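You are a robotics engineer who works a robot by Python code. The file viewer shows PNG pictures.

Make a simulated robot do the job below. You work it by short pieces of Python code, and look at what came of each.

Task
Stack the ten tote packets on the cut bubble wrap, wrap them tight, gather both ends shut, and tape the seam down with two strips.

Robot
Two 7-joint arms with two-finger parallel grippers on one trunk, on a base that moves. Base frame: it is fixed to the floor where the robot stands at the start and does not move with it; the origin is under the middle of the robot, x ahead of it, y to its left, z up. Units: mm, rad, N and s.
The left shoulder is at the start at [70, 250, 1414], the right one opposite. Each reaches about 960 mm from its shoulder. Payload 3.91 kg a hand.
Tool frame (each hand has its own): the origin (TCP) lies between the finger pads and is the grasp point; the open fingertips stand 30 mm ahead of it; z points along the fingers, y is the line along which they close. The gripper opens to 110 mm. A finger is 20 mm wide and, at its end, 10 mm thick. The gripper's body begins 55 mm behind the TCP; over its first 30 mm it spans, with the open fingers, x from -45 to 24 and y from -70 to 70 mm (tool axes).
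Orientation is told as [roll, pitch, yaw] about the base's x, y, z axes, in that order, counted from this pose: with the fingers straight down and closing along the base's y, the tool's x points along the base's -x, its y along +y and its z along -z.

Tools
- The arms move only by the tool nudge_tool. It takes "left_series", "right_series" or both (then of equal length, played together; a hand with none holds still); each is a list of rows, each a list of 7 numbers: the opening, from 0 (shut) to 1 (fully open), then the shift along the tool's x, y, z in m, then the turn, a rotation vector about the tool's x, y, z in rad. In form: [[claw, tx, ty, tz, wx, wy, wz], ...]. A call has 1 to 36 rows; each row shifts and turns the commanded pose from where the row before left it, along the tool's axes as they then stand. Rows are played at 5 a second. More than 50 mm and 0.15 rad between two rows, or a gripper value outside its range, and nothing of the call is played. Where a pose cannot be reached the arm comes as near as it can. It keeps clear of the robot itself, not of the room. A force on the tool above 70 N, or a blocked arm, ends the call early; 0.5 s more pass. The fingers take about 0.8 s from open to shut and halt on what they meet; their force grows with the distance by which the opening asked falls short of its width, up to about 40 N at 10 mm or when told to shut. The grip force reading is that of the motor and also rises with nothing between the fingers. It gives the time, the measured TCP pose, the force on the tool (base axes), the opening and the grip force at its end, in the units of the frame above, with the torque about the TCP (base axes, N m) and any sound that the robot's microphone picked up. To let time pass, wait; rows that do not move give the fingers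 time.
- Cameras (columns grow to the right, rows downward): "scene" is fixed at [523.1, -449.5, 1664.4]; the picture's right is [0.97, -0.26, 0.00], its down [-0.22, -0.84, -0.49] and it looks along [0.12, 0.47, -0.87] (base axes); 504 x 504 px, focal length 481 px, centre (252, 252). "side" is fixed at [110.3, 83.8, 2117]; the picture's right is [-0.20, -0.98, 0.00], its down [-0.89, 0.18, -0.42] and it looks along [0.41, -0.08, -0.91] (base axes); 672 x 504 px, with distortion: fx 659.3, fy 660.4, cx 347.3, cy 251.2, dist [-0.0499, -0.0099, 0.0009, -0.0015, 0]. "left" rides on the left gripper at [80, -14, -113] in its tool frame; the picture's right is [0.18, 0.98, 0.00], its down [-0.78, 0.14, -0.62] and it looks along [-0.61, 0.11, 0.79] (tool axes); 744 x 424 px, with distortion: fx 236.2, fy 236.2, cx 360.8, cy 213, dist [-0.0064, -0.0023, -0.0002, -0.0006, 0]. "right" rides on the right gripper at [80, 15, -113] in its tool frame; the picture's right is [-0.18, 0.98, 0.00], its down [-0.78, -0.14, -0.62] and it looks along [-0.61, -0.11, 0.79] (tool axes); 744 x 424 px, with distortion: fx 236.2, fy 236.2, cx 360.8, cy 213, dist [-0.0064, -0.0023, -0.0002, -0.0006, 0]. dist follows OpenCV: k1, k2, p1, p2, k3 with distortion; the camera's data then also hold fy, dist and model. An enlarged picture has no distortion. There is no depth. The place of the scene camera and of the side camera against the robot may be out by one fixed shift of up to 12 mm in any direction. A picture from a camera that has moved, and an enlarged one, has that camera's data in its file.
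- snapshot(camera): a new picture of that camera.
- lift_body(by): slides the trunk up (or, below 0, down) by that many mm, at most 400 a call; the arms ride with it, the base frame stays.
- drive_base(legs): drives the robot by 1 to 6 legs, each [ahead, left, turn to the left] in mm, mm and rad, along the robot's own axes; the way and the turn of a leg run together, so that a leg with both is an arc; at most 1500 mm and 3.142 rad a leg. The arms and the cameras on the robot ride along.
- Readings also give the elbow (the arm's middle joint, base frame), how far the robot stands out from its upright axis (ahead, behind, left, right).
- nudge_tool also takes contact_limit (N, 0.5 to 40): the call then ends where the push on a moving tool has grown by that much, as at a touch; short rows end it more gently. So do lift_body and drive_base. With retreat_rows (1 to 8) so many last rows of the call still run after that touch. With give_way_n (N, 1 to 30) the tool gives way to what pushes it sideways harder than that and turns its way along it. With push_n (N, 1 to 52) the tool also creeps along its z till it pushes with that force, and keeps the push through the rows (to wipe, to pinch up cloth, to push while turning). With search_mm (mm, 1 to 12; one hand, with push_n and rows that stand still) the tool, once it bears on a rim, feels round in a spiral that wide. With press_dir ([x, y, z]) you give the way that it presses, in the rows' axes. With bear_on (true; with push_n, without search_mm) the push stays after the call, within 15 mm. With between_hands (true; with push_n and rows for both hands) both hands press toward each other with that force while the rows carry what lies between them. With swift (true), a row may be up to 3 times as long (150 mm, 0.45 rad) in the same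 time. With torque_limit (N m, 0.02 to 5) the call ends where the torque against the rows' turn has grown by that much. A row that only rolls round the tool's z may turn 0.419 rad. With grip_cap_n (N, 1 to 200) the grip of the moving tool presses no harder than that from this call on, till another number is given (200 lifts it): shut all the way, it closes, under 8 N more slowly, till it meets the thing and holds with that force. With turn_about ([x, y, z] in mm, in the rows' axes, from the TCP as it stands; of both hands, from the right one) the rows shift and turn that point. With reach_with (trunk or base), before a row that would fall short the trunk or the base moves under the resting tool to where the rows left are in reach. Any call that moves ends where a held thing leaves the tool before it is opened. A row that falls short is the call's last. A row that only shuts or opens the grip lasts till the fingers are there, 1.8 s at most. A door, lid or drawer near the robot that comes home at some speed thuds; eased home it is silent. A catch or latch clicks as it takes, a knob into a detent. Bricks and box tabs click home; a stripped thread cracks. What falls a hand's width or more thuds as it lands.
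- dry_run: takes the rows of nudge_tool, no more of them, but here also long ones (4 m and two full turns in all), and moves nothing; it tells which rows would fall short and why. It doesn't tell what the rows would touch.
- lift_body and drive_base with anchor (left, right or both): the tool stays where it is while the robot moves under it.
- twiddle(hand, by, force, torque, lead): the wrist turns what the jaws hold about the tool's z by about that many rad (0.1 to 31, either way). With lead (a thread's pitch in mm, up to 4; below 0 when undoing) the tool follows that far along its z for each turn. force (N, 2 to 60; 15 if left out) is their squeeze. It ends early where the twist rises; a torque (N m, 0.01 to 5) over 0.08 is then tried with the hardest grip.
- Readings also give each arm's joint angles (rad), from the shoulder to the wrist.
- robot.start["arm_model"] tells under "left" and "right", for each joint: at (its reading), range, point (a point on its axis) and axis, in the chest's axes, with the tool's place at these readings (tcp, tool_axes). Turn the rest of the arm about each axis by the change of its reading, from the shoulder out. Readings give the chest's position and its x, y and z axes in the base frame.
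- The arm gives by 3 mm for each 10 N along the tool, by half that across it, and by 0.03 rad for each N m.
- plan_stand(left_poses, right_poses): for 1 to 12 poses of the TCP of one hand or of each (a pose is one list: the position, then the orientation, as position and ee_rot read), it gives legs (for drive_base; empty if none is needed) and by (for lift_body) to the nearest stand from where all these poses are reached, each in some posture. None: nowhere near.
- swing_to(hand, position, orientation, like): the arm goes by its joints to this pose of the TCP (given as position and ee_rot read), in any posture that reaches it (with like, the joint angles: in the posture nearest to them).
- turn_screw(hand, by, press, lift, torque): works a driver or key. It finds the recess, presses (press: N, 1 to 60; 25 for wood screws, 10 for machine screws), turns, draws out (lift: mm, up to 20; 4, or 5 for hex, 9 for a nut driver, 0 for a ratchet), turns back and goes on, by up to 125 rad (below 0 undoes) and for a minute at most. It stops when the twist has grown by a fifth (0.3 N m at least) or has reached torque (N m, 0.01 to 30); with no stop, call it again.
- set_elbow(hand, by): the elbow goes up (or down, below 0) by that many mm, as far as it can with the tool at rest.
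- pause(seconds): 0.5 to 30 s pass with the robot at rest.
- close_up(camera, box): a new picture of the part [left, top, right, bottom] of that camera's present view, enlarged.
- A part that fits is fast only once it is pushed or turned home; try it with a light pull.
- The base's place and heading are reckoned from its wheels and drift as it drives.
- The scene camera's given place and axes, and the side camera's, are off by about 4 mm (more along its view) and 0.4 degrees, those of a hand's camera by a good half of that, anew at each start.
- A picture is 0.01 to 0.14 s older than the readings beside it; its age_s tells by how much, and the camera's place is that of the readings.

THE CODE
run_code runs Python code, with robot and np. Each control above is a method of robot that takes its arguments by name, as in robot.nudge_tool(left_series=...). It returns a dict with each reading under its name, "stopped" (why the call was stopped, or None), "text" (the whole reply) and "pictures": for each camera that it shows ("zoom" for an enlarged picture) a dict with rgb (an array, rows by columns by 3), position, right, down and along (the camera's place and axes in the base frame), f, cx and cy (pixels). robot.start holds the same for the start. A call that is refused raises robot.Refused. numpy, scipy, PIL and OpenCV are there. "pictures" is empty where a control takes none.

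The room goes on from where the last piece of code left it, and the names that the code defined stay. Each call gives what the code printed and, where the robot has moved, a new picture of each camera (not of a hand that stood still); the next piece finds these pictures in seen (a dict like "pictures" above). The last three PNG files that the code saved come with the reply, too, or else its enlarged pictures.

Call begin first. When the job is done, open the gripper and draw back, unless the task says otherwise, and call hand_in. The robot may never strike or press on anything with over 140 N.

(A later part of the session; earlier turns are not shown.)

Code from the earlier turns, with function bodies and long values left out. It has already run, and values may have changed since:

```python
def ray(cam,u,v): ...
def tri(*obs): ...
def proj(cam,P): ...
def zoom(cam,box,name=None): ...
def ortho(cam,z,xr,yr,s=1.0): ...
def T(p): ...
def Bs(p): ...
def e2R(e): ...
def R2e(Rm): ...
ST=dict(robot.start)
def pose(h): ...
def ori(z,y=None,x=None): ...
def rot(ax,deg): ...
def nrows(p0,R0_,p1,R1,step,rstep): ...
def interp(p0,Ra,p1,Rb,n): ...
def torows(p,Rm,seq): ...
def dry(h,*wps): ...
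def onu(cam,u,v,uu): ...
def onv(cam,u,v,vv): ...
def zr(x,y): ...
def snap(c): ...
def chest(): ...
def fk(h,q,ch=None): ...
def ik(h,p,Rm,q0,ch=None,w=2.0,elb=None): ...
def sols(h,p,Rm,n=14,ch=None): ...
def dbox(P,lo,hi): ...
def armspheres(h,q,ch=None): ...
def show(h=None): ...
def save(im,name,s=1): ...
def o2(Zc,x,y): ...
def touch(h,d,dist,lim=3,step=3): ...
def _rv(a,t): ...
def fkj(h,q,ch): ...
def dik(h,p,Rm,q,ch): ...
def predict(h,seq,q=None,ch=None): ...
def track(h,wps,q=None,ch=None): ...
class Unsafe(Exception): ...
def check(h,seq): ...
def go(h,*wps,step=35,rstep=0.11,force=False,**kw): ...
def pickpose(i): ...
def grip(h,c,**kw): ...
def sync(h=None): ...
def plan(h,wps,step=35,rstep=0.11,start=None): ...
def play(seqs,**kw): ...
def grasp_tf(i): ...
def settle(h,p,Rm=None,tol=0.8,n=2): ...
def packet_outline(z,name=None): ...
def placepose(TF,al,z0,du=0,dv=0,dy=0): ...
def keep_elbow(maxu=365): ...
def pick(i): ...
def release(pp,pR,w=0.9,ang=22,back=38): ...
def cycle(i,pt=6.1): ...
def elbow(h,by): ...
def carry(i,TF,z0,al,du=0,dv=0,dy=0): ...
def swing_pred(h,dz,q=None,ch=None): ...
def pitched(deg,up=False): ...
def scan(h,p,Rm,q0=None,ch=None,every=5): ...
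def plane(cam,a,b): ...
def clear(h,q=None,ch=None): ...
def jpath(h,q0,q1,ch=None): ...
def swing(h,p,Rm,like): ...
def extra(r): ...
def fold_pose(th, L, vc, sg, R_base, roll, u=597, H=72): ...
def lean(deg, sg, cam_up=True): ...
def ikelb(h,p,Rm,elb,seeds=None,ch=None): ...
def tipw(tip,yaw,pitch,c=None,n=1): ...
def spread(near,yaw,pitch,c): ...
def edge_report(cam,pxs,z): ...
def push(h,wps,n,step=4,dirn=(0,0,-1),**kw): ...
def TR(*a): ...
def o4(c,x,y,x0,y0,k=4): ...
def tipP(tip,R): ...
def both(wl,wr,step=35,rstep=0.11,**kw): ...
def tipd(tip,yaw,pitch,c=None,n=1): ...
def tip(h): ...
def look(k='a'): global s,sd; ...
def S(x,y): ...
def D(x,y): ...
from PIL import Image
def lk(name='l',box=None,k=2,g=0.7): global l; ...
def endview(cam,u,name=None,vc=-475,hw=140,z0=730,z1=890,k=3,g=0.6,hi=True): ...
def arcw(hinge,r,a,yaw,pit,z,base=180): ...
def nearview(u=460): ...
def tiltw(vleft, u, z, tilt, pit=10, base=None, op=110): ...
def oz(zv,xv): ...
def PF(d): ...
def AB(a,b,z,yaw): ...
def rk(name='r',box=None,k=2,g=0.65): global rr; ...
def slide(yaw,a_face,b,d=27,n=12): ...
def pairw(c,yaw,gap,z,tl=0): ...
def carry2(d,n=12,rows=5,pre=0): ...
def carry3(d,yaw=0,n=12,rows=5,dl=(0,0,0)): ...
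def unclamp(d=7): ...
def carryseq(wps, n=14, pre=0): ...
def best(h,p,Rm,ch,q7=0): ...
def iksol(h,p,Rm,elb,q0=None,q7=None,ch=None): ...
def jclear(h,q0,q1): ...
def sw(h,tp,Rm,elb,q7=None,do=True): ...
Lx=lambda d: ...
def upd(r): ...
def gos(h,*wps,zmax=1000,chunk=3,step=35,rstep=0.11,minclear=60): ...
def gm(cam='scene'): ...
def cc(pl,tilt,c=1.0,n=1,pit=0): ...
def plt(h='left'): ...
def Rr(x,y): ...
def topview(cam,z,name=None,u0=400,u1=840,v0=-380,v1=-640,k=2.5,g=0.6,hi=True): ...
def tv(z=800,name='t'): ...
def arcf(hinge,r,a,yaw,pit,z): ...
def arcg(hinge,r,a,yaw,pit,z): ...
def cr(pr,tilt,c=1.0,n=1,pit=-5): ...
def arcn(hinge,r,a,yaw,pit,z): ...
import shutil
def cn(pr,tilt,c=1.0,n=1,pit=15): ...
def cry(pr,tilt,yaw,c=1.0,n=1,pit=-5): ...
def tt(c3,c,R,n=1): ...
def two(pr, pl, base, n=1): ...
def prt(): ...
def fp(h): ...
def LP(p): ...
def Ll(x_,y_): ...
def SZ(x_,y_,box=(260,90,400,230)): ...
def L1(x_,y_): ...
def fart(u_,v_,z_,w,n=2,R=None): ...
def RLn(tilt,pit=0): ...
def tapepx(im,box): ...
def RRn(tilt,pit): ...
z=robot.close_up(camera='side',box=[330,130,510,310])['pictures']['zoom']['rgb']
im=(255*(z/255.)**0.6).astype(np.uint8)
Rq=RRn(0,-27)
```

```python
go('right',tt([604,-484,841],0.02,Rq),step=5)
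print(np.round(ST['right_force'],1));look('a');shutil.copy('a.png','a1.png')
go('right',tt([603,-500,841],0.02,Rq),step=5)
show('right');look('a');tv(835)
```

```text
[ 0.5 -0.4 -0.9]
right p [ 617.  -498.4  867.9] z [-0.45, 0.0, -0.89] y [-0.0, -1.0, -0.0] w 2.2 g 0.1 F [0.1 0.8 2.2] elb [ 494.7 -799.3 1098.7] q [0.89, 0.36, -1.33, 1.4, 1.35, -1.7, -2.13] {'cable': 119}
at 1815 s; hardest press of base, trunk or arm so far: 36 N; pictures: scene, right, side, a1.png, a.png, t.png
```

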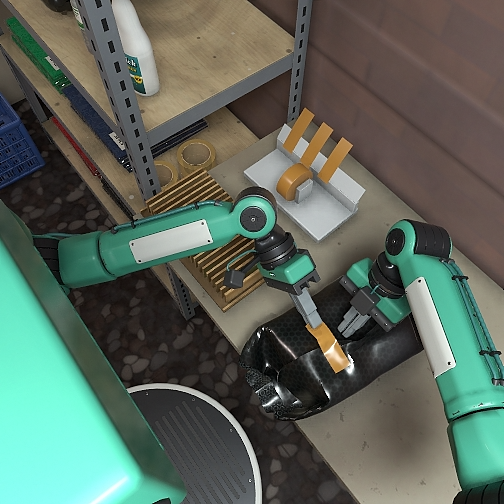

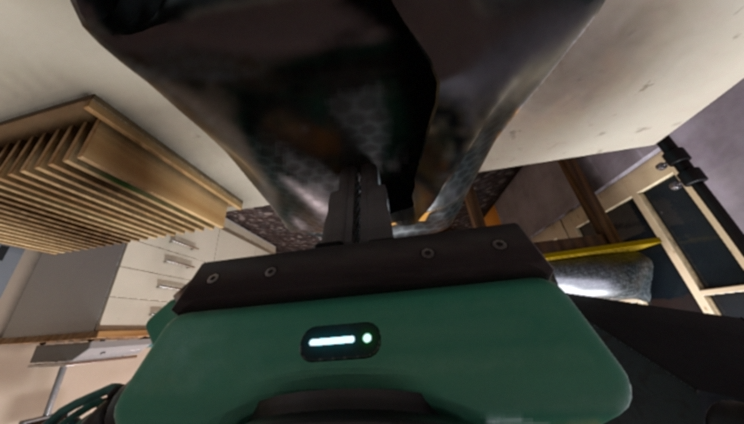

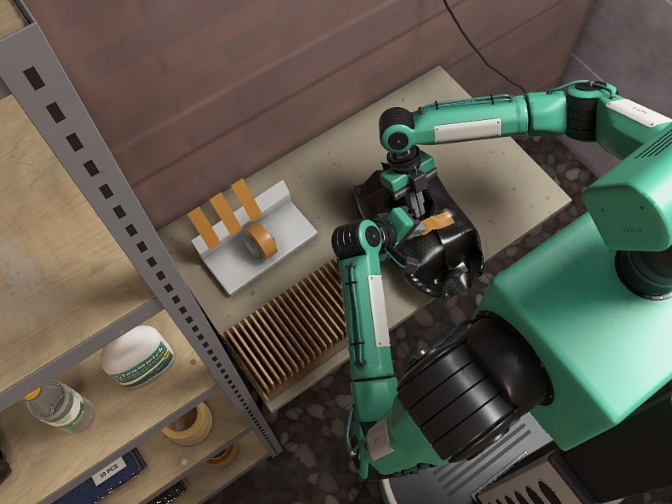

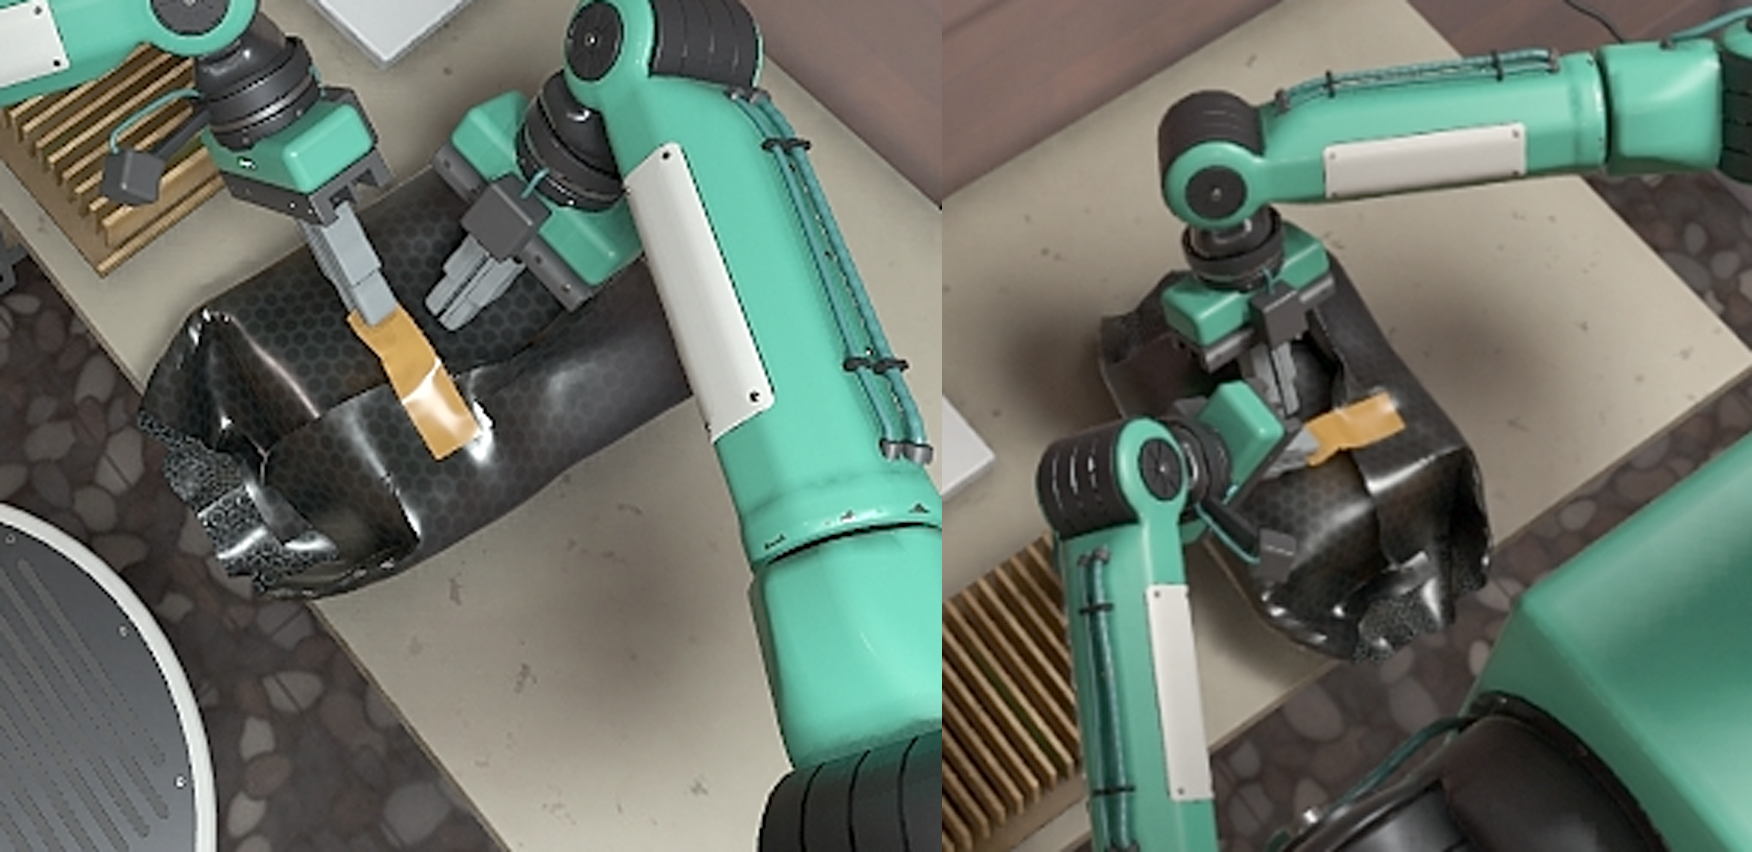

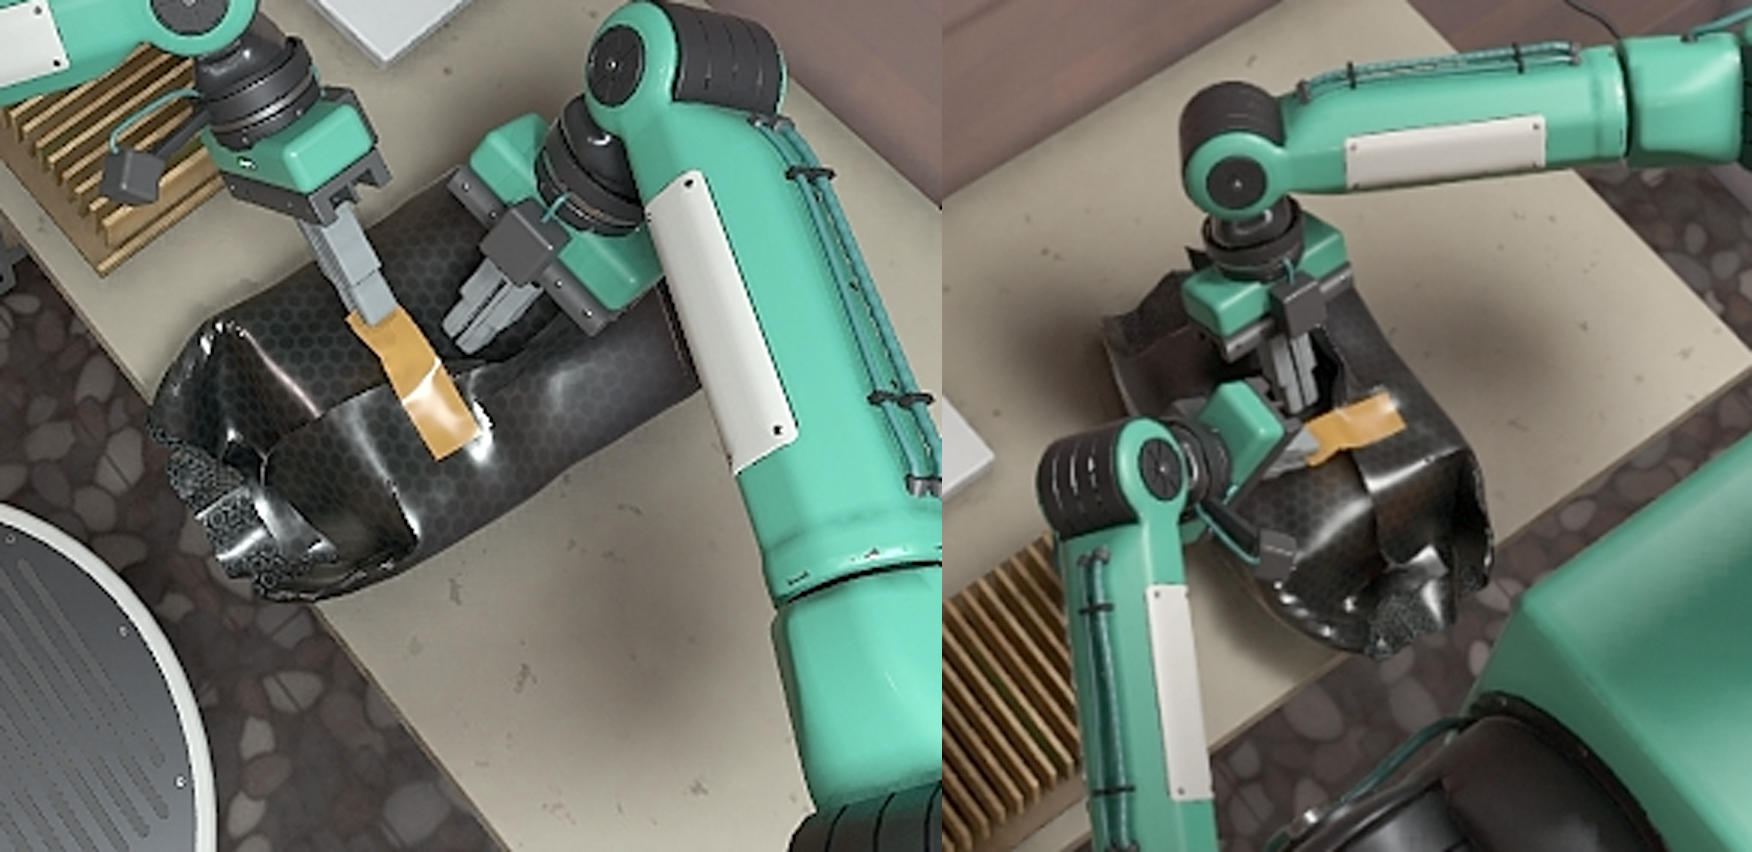

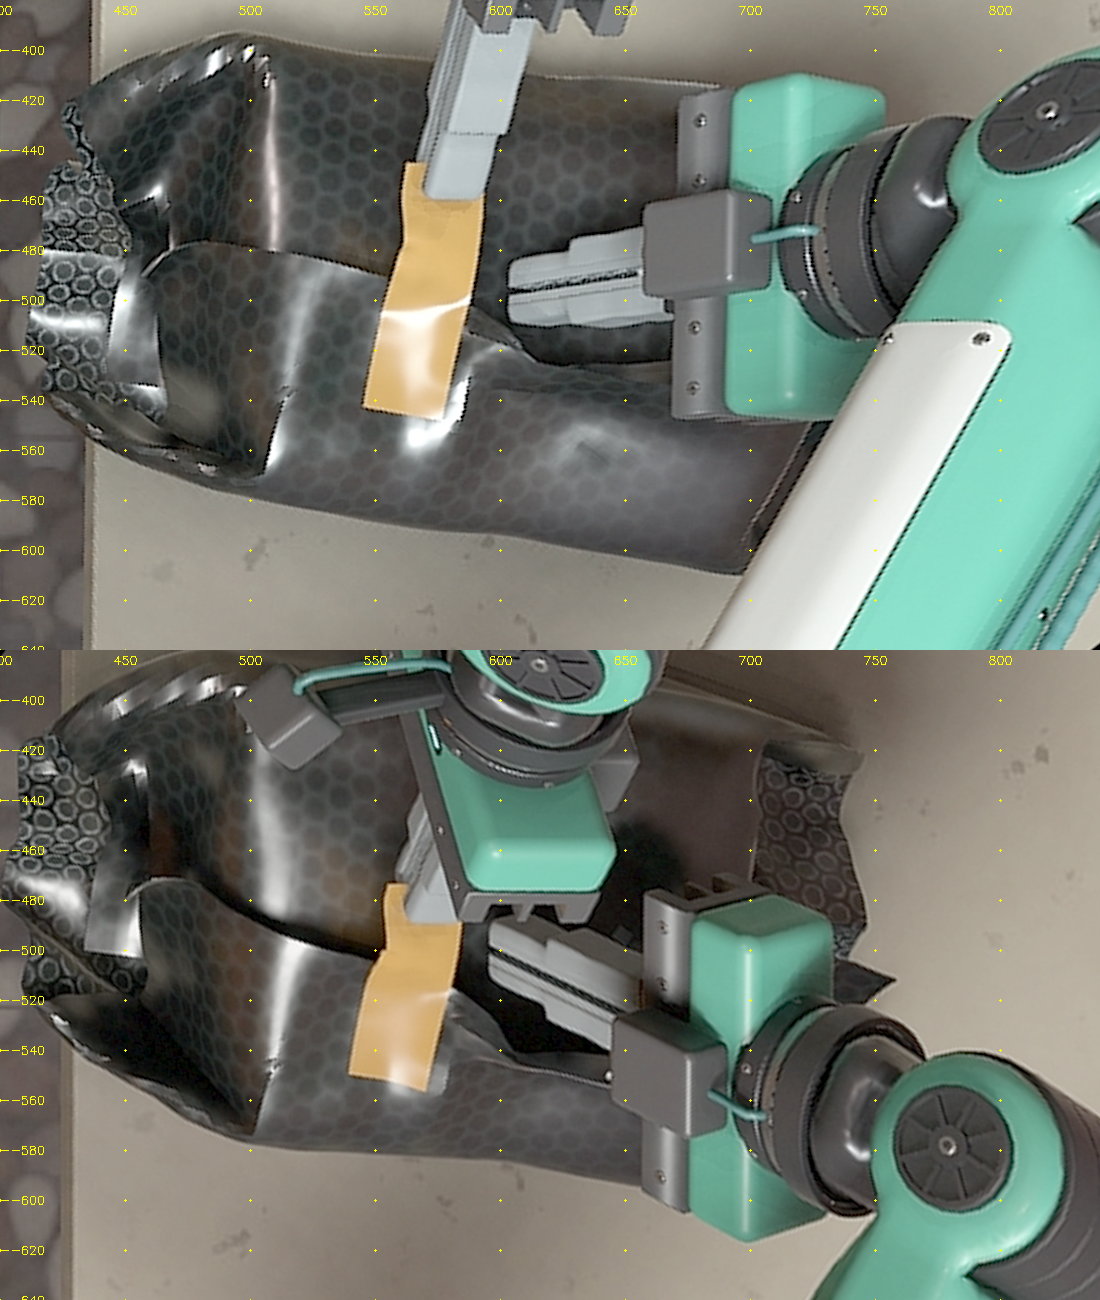

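```python
BR=PF(-27)
go('right',tt([604,-500,841],0.05,RRn(5,-27),2))
go('right',two([604,-502,841],[604,-470,846],BR,3),two([605,-502,841],[605,-432,849],BR,4))
r=go('right',two([605,-502,842],[605,-432,834],BR,8),contact_limit=1.5)
print(fp('right'));show('right');look('a');rk()
```

```text
MSG ["stopped in row 6 (right hand): the force on the tool changed by as much as was asked; the commanded pose now lies on the row's line, as far along as the tool got"]
(array([ 606.1, -504.3,  842.7]), array([ 606.1, -433.7,  841.1]))
right p [ 619.7 -468.4  868.7] z [-0.45, -0.02, -0.89] y [0.0, -1.0, 0.02] w 70.6 g 0.1 F [ 0.1 -0.2  1.3] elb [ 502.1 -771.  1095.5] q [0.9, 0.28, -1.34, 1.35, 1.33, -1.71, -2.1] {}
at 1819 s; hardest press of base, trunk or arm so far: 36 N; pictures: scene, right, side, a.png, r.png
```

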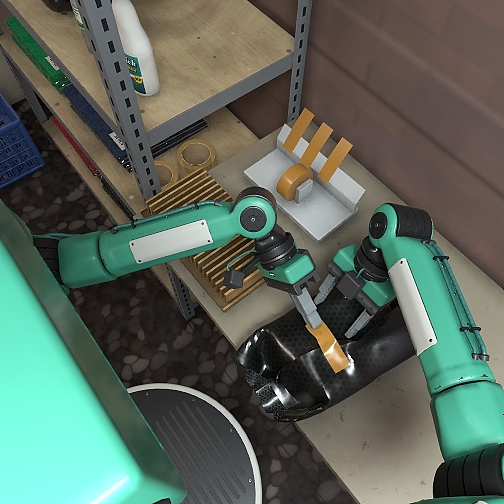

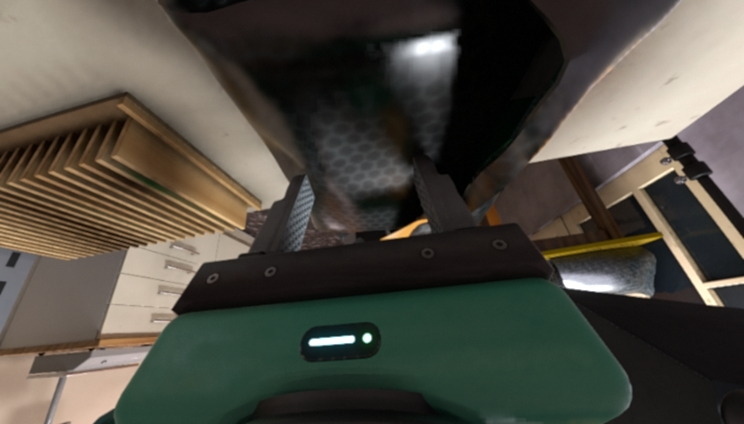

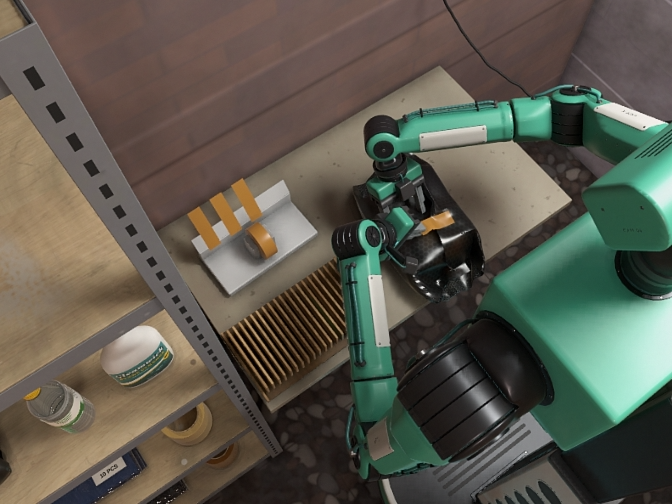

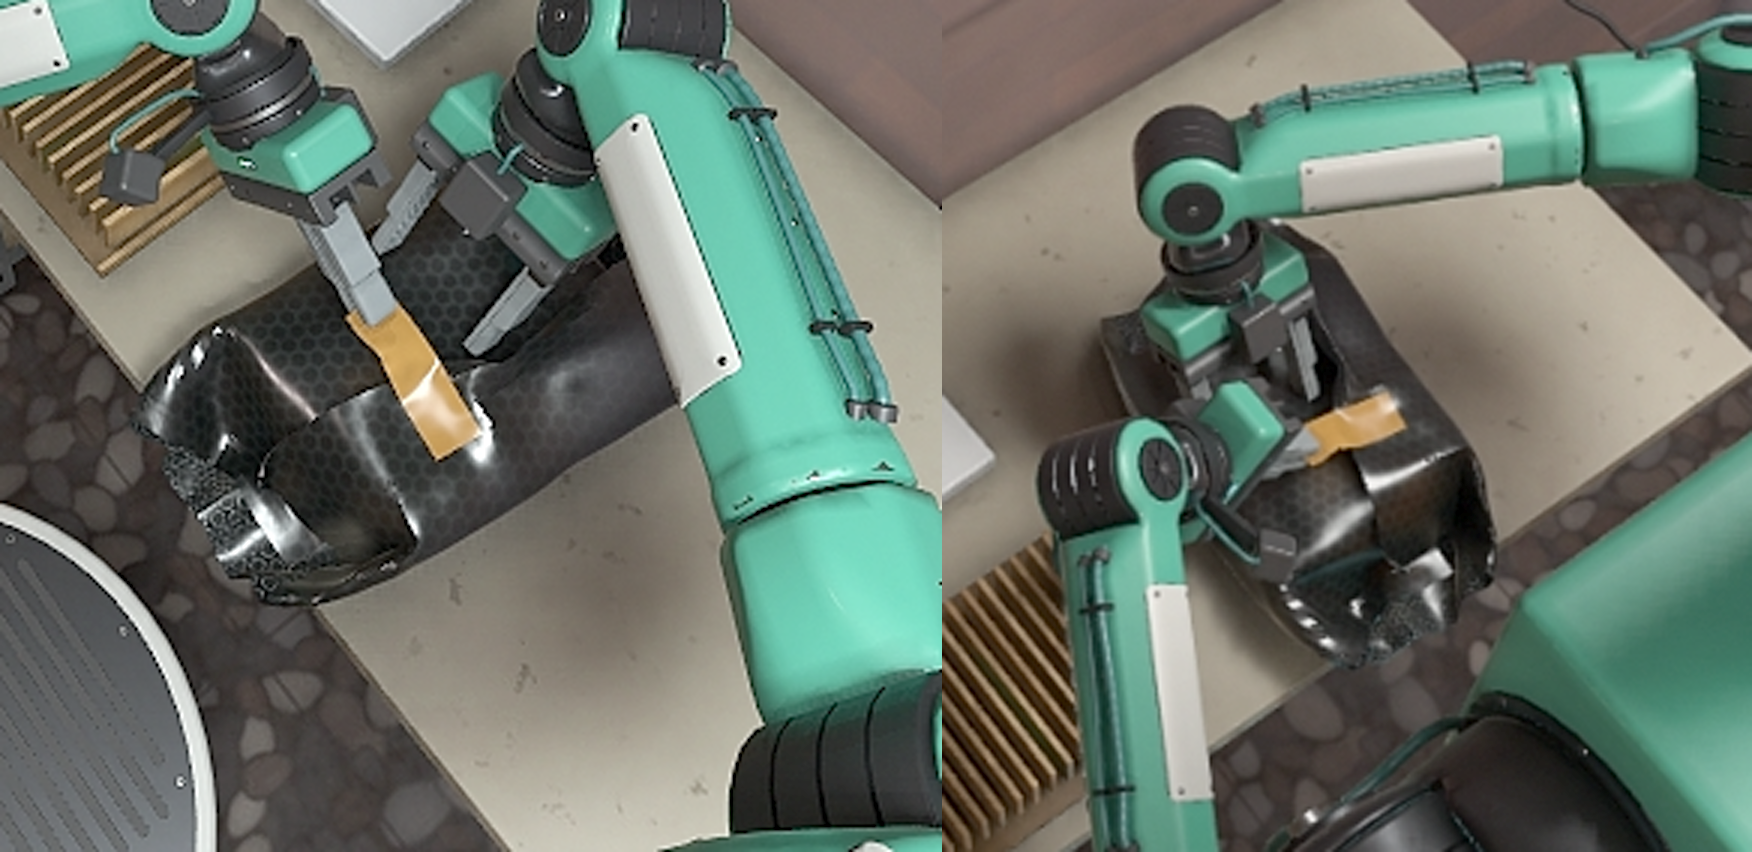

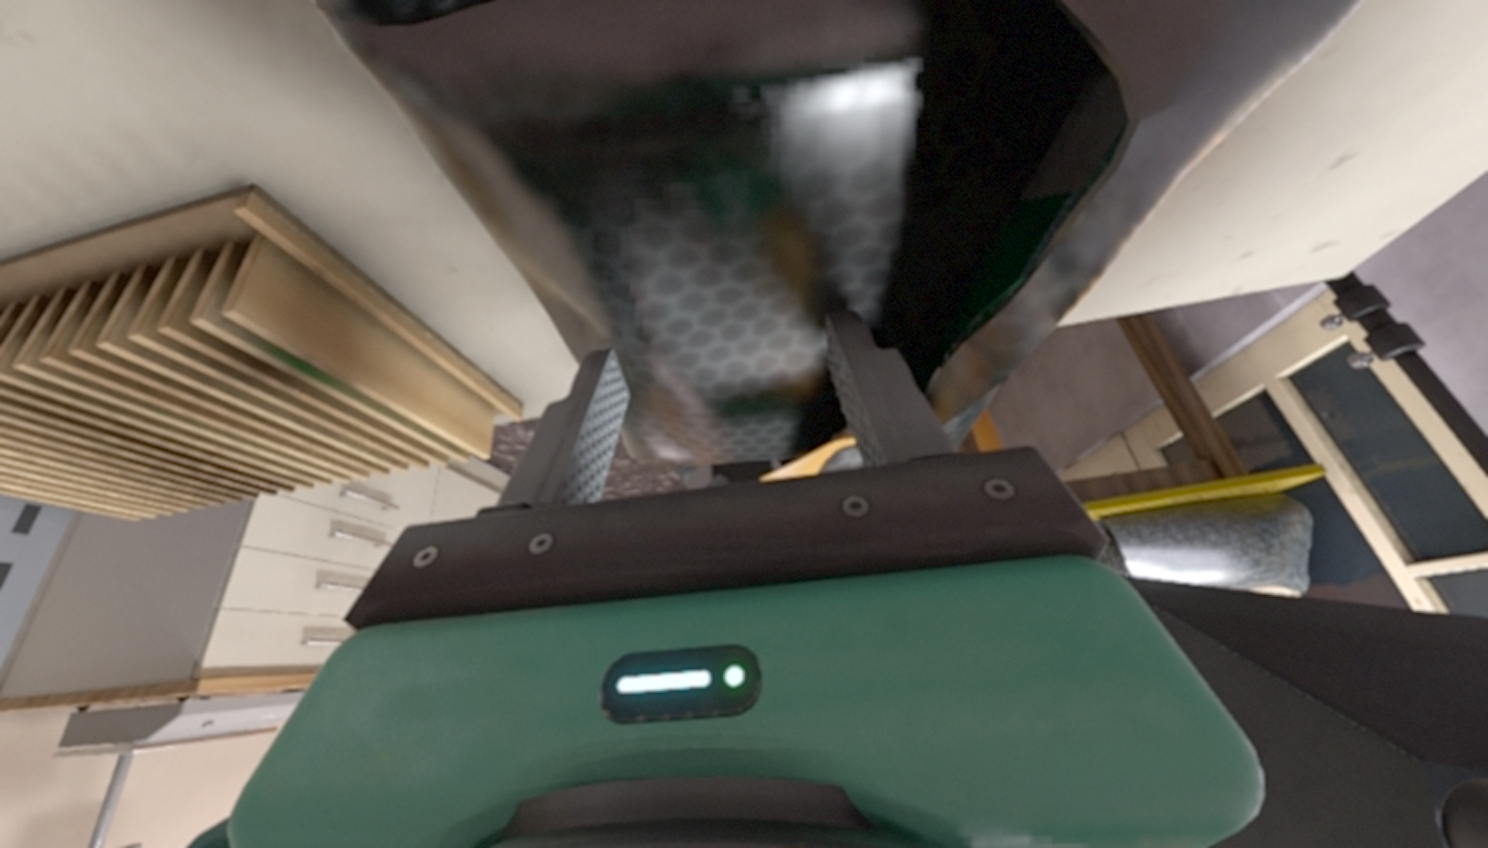

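```python
go('right',two([606,-504,852],[606,-433,840.5],BR,3))
for v_ in (-441,-449):
    go('right',two([606,-504,852],[605,v_,840.5],BR,2));print(np.round(ST['right_force'],1),fp('right'))
look('a');rk();tv(835)
```

```text
[-0.2  0.7  0.3] (array([ 604.5, -504.6,  851.2]), array([ 604.4, -441.7,  839.1]))
[-0.7  1.1 -0.3] (array([ 604.7, -502.2,  850. ]), array([ 604.6, -449.6,  838.9]))
at 1823 s; hardest press of base, trunk or arm so far: 36 N; pictures: scene, right, side, a.png, r.png, t.png
```

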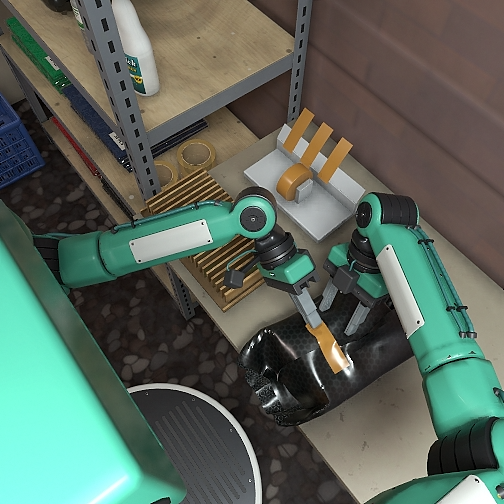

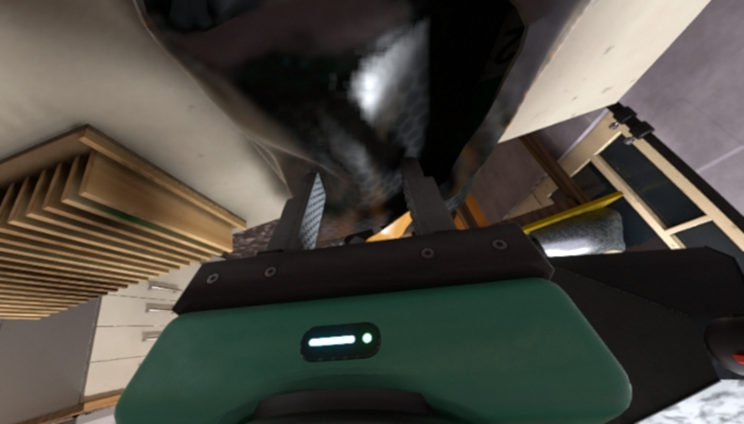

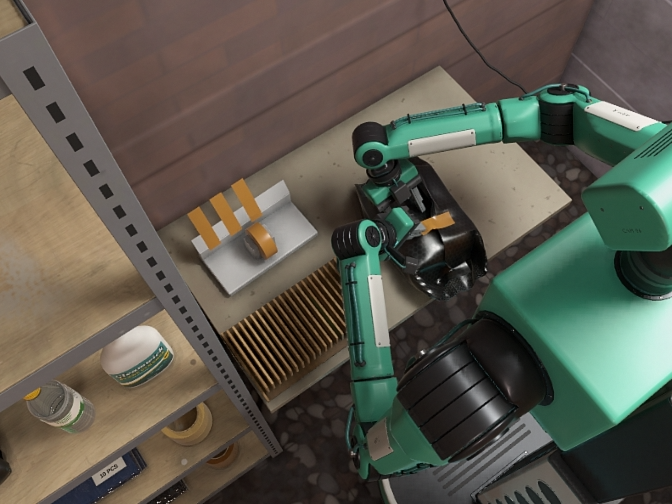

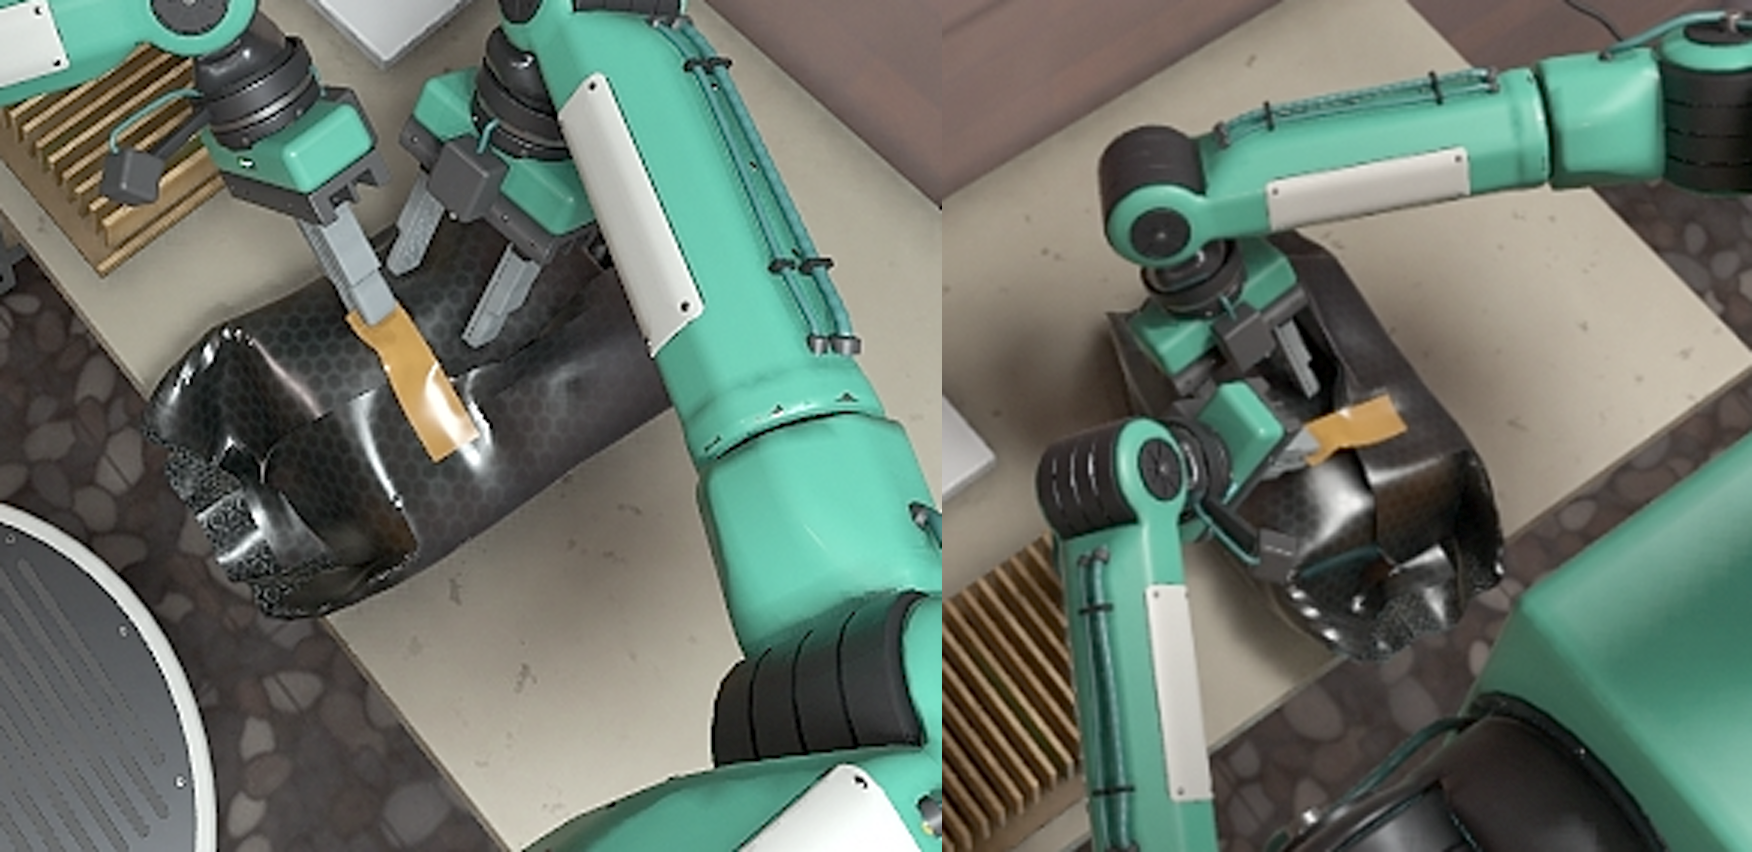

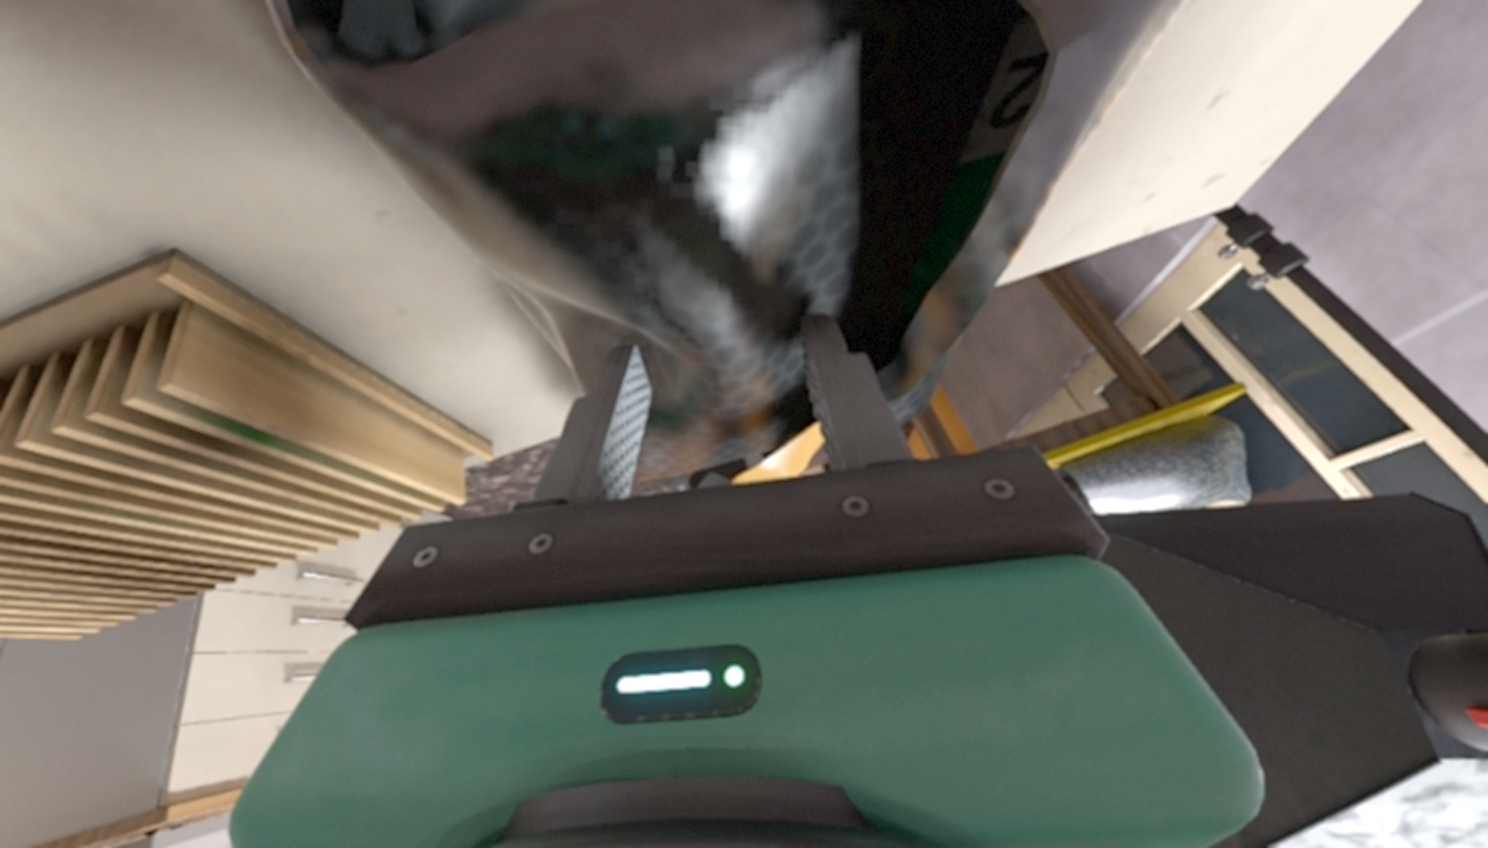

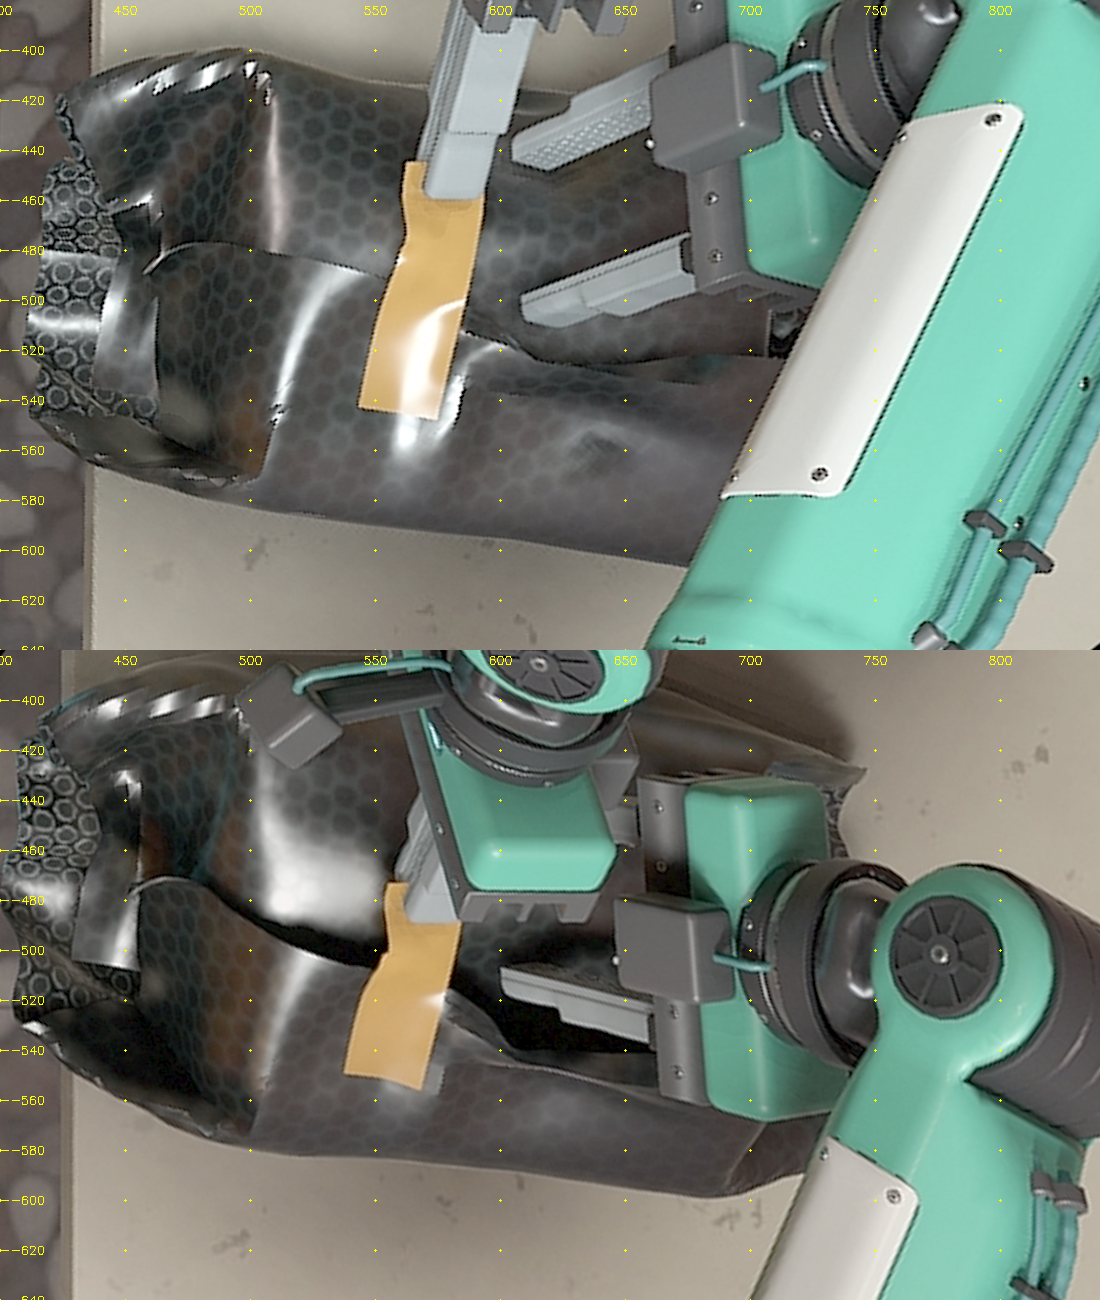

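```python
go('left',tt([562,-454,872],0.0,RLn(48,2)),step=4)
look('a');shutil.copy('a.png','a1.png')
go('right',two([606,-505,868],[605,-449,840.5],BR,3),two([606,-530,884],[605,-449,840.5],BR,4),two([606,-548,886],[605,-449,840.5],BR,3),rstep=0.07)
print(fp('right'));show('right');show('left');look('a');rk()
```

```text
(array([ 606.4, -547.6,  885.8]), array([ 606.4, -448.8,  839.9]))
right p [ 620.  -486.9  887.1] z [-0.45, -0.38, -0.81] y [-0.0, -0.91, 0.42] w 108.9 g 0.3 F [-1.   0.5 -0.3] elb [ 553.6 -732.6 1171.3] q [1.15, 0.18, -1.74, 1.27, 1.51, -1.8, -1.87] {}
left p [ 561.  -430.1  889.8] z [0.03, -0.75, -0.66] y [0.0, 0.66, -0.75] w 1.5 g 39.8 F [0.6 0.6 0.4] elb [ 233.8 -119.6  943. ] q [0.05, 0.17, -0.45, 1.87, 0.89, -1.37, 0.53] {'table': 114}
at 1826 s; hardest press of base, trunk or arm so far: 36 N; pictures: scene, right, left, side, a1.png, a.png, r.png
```

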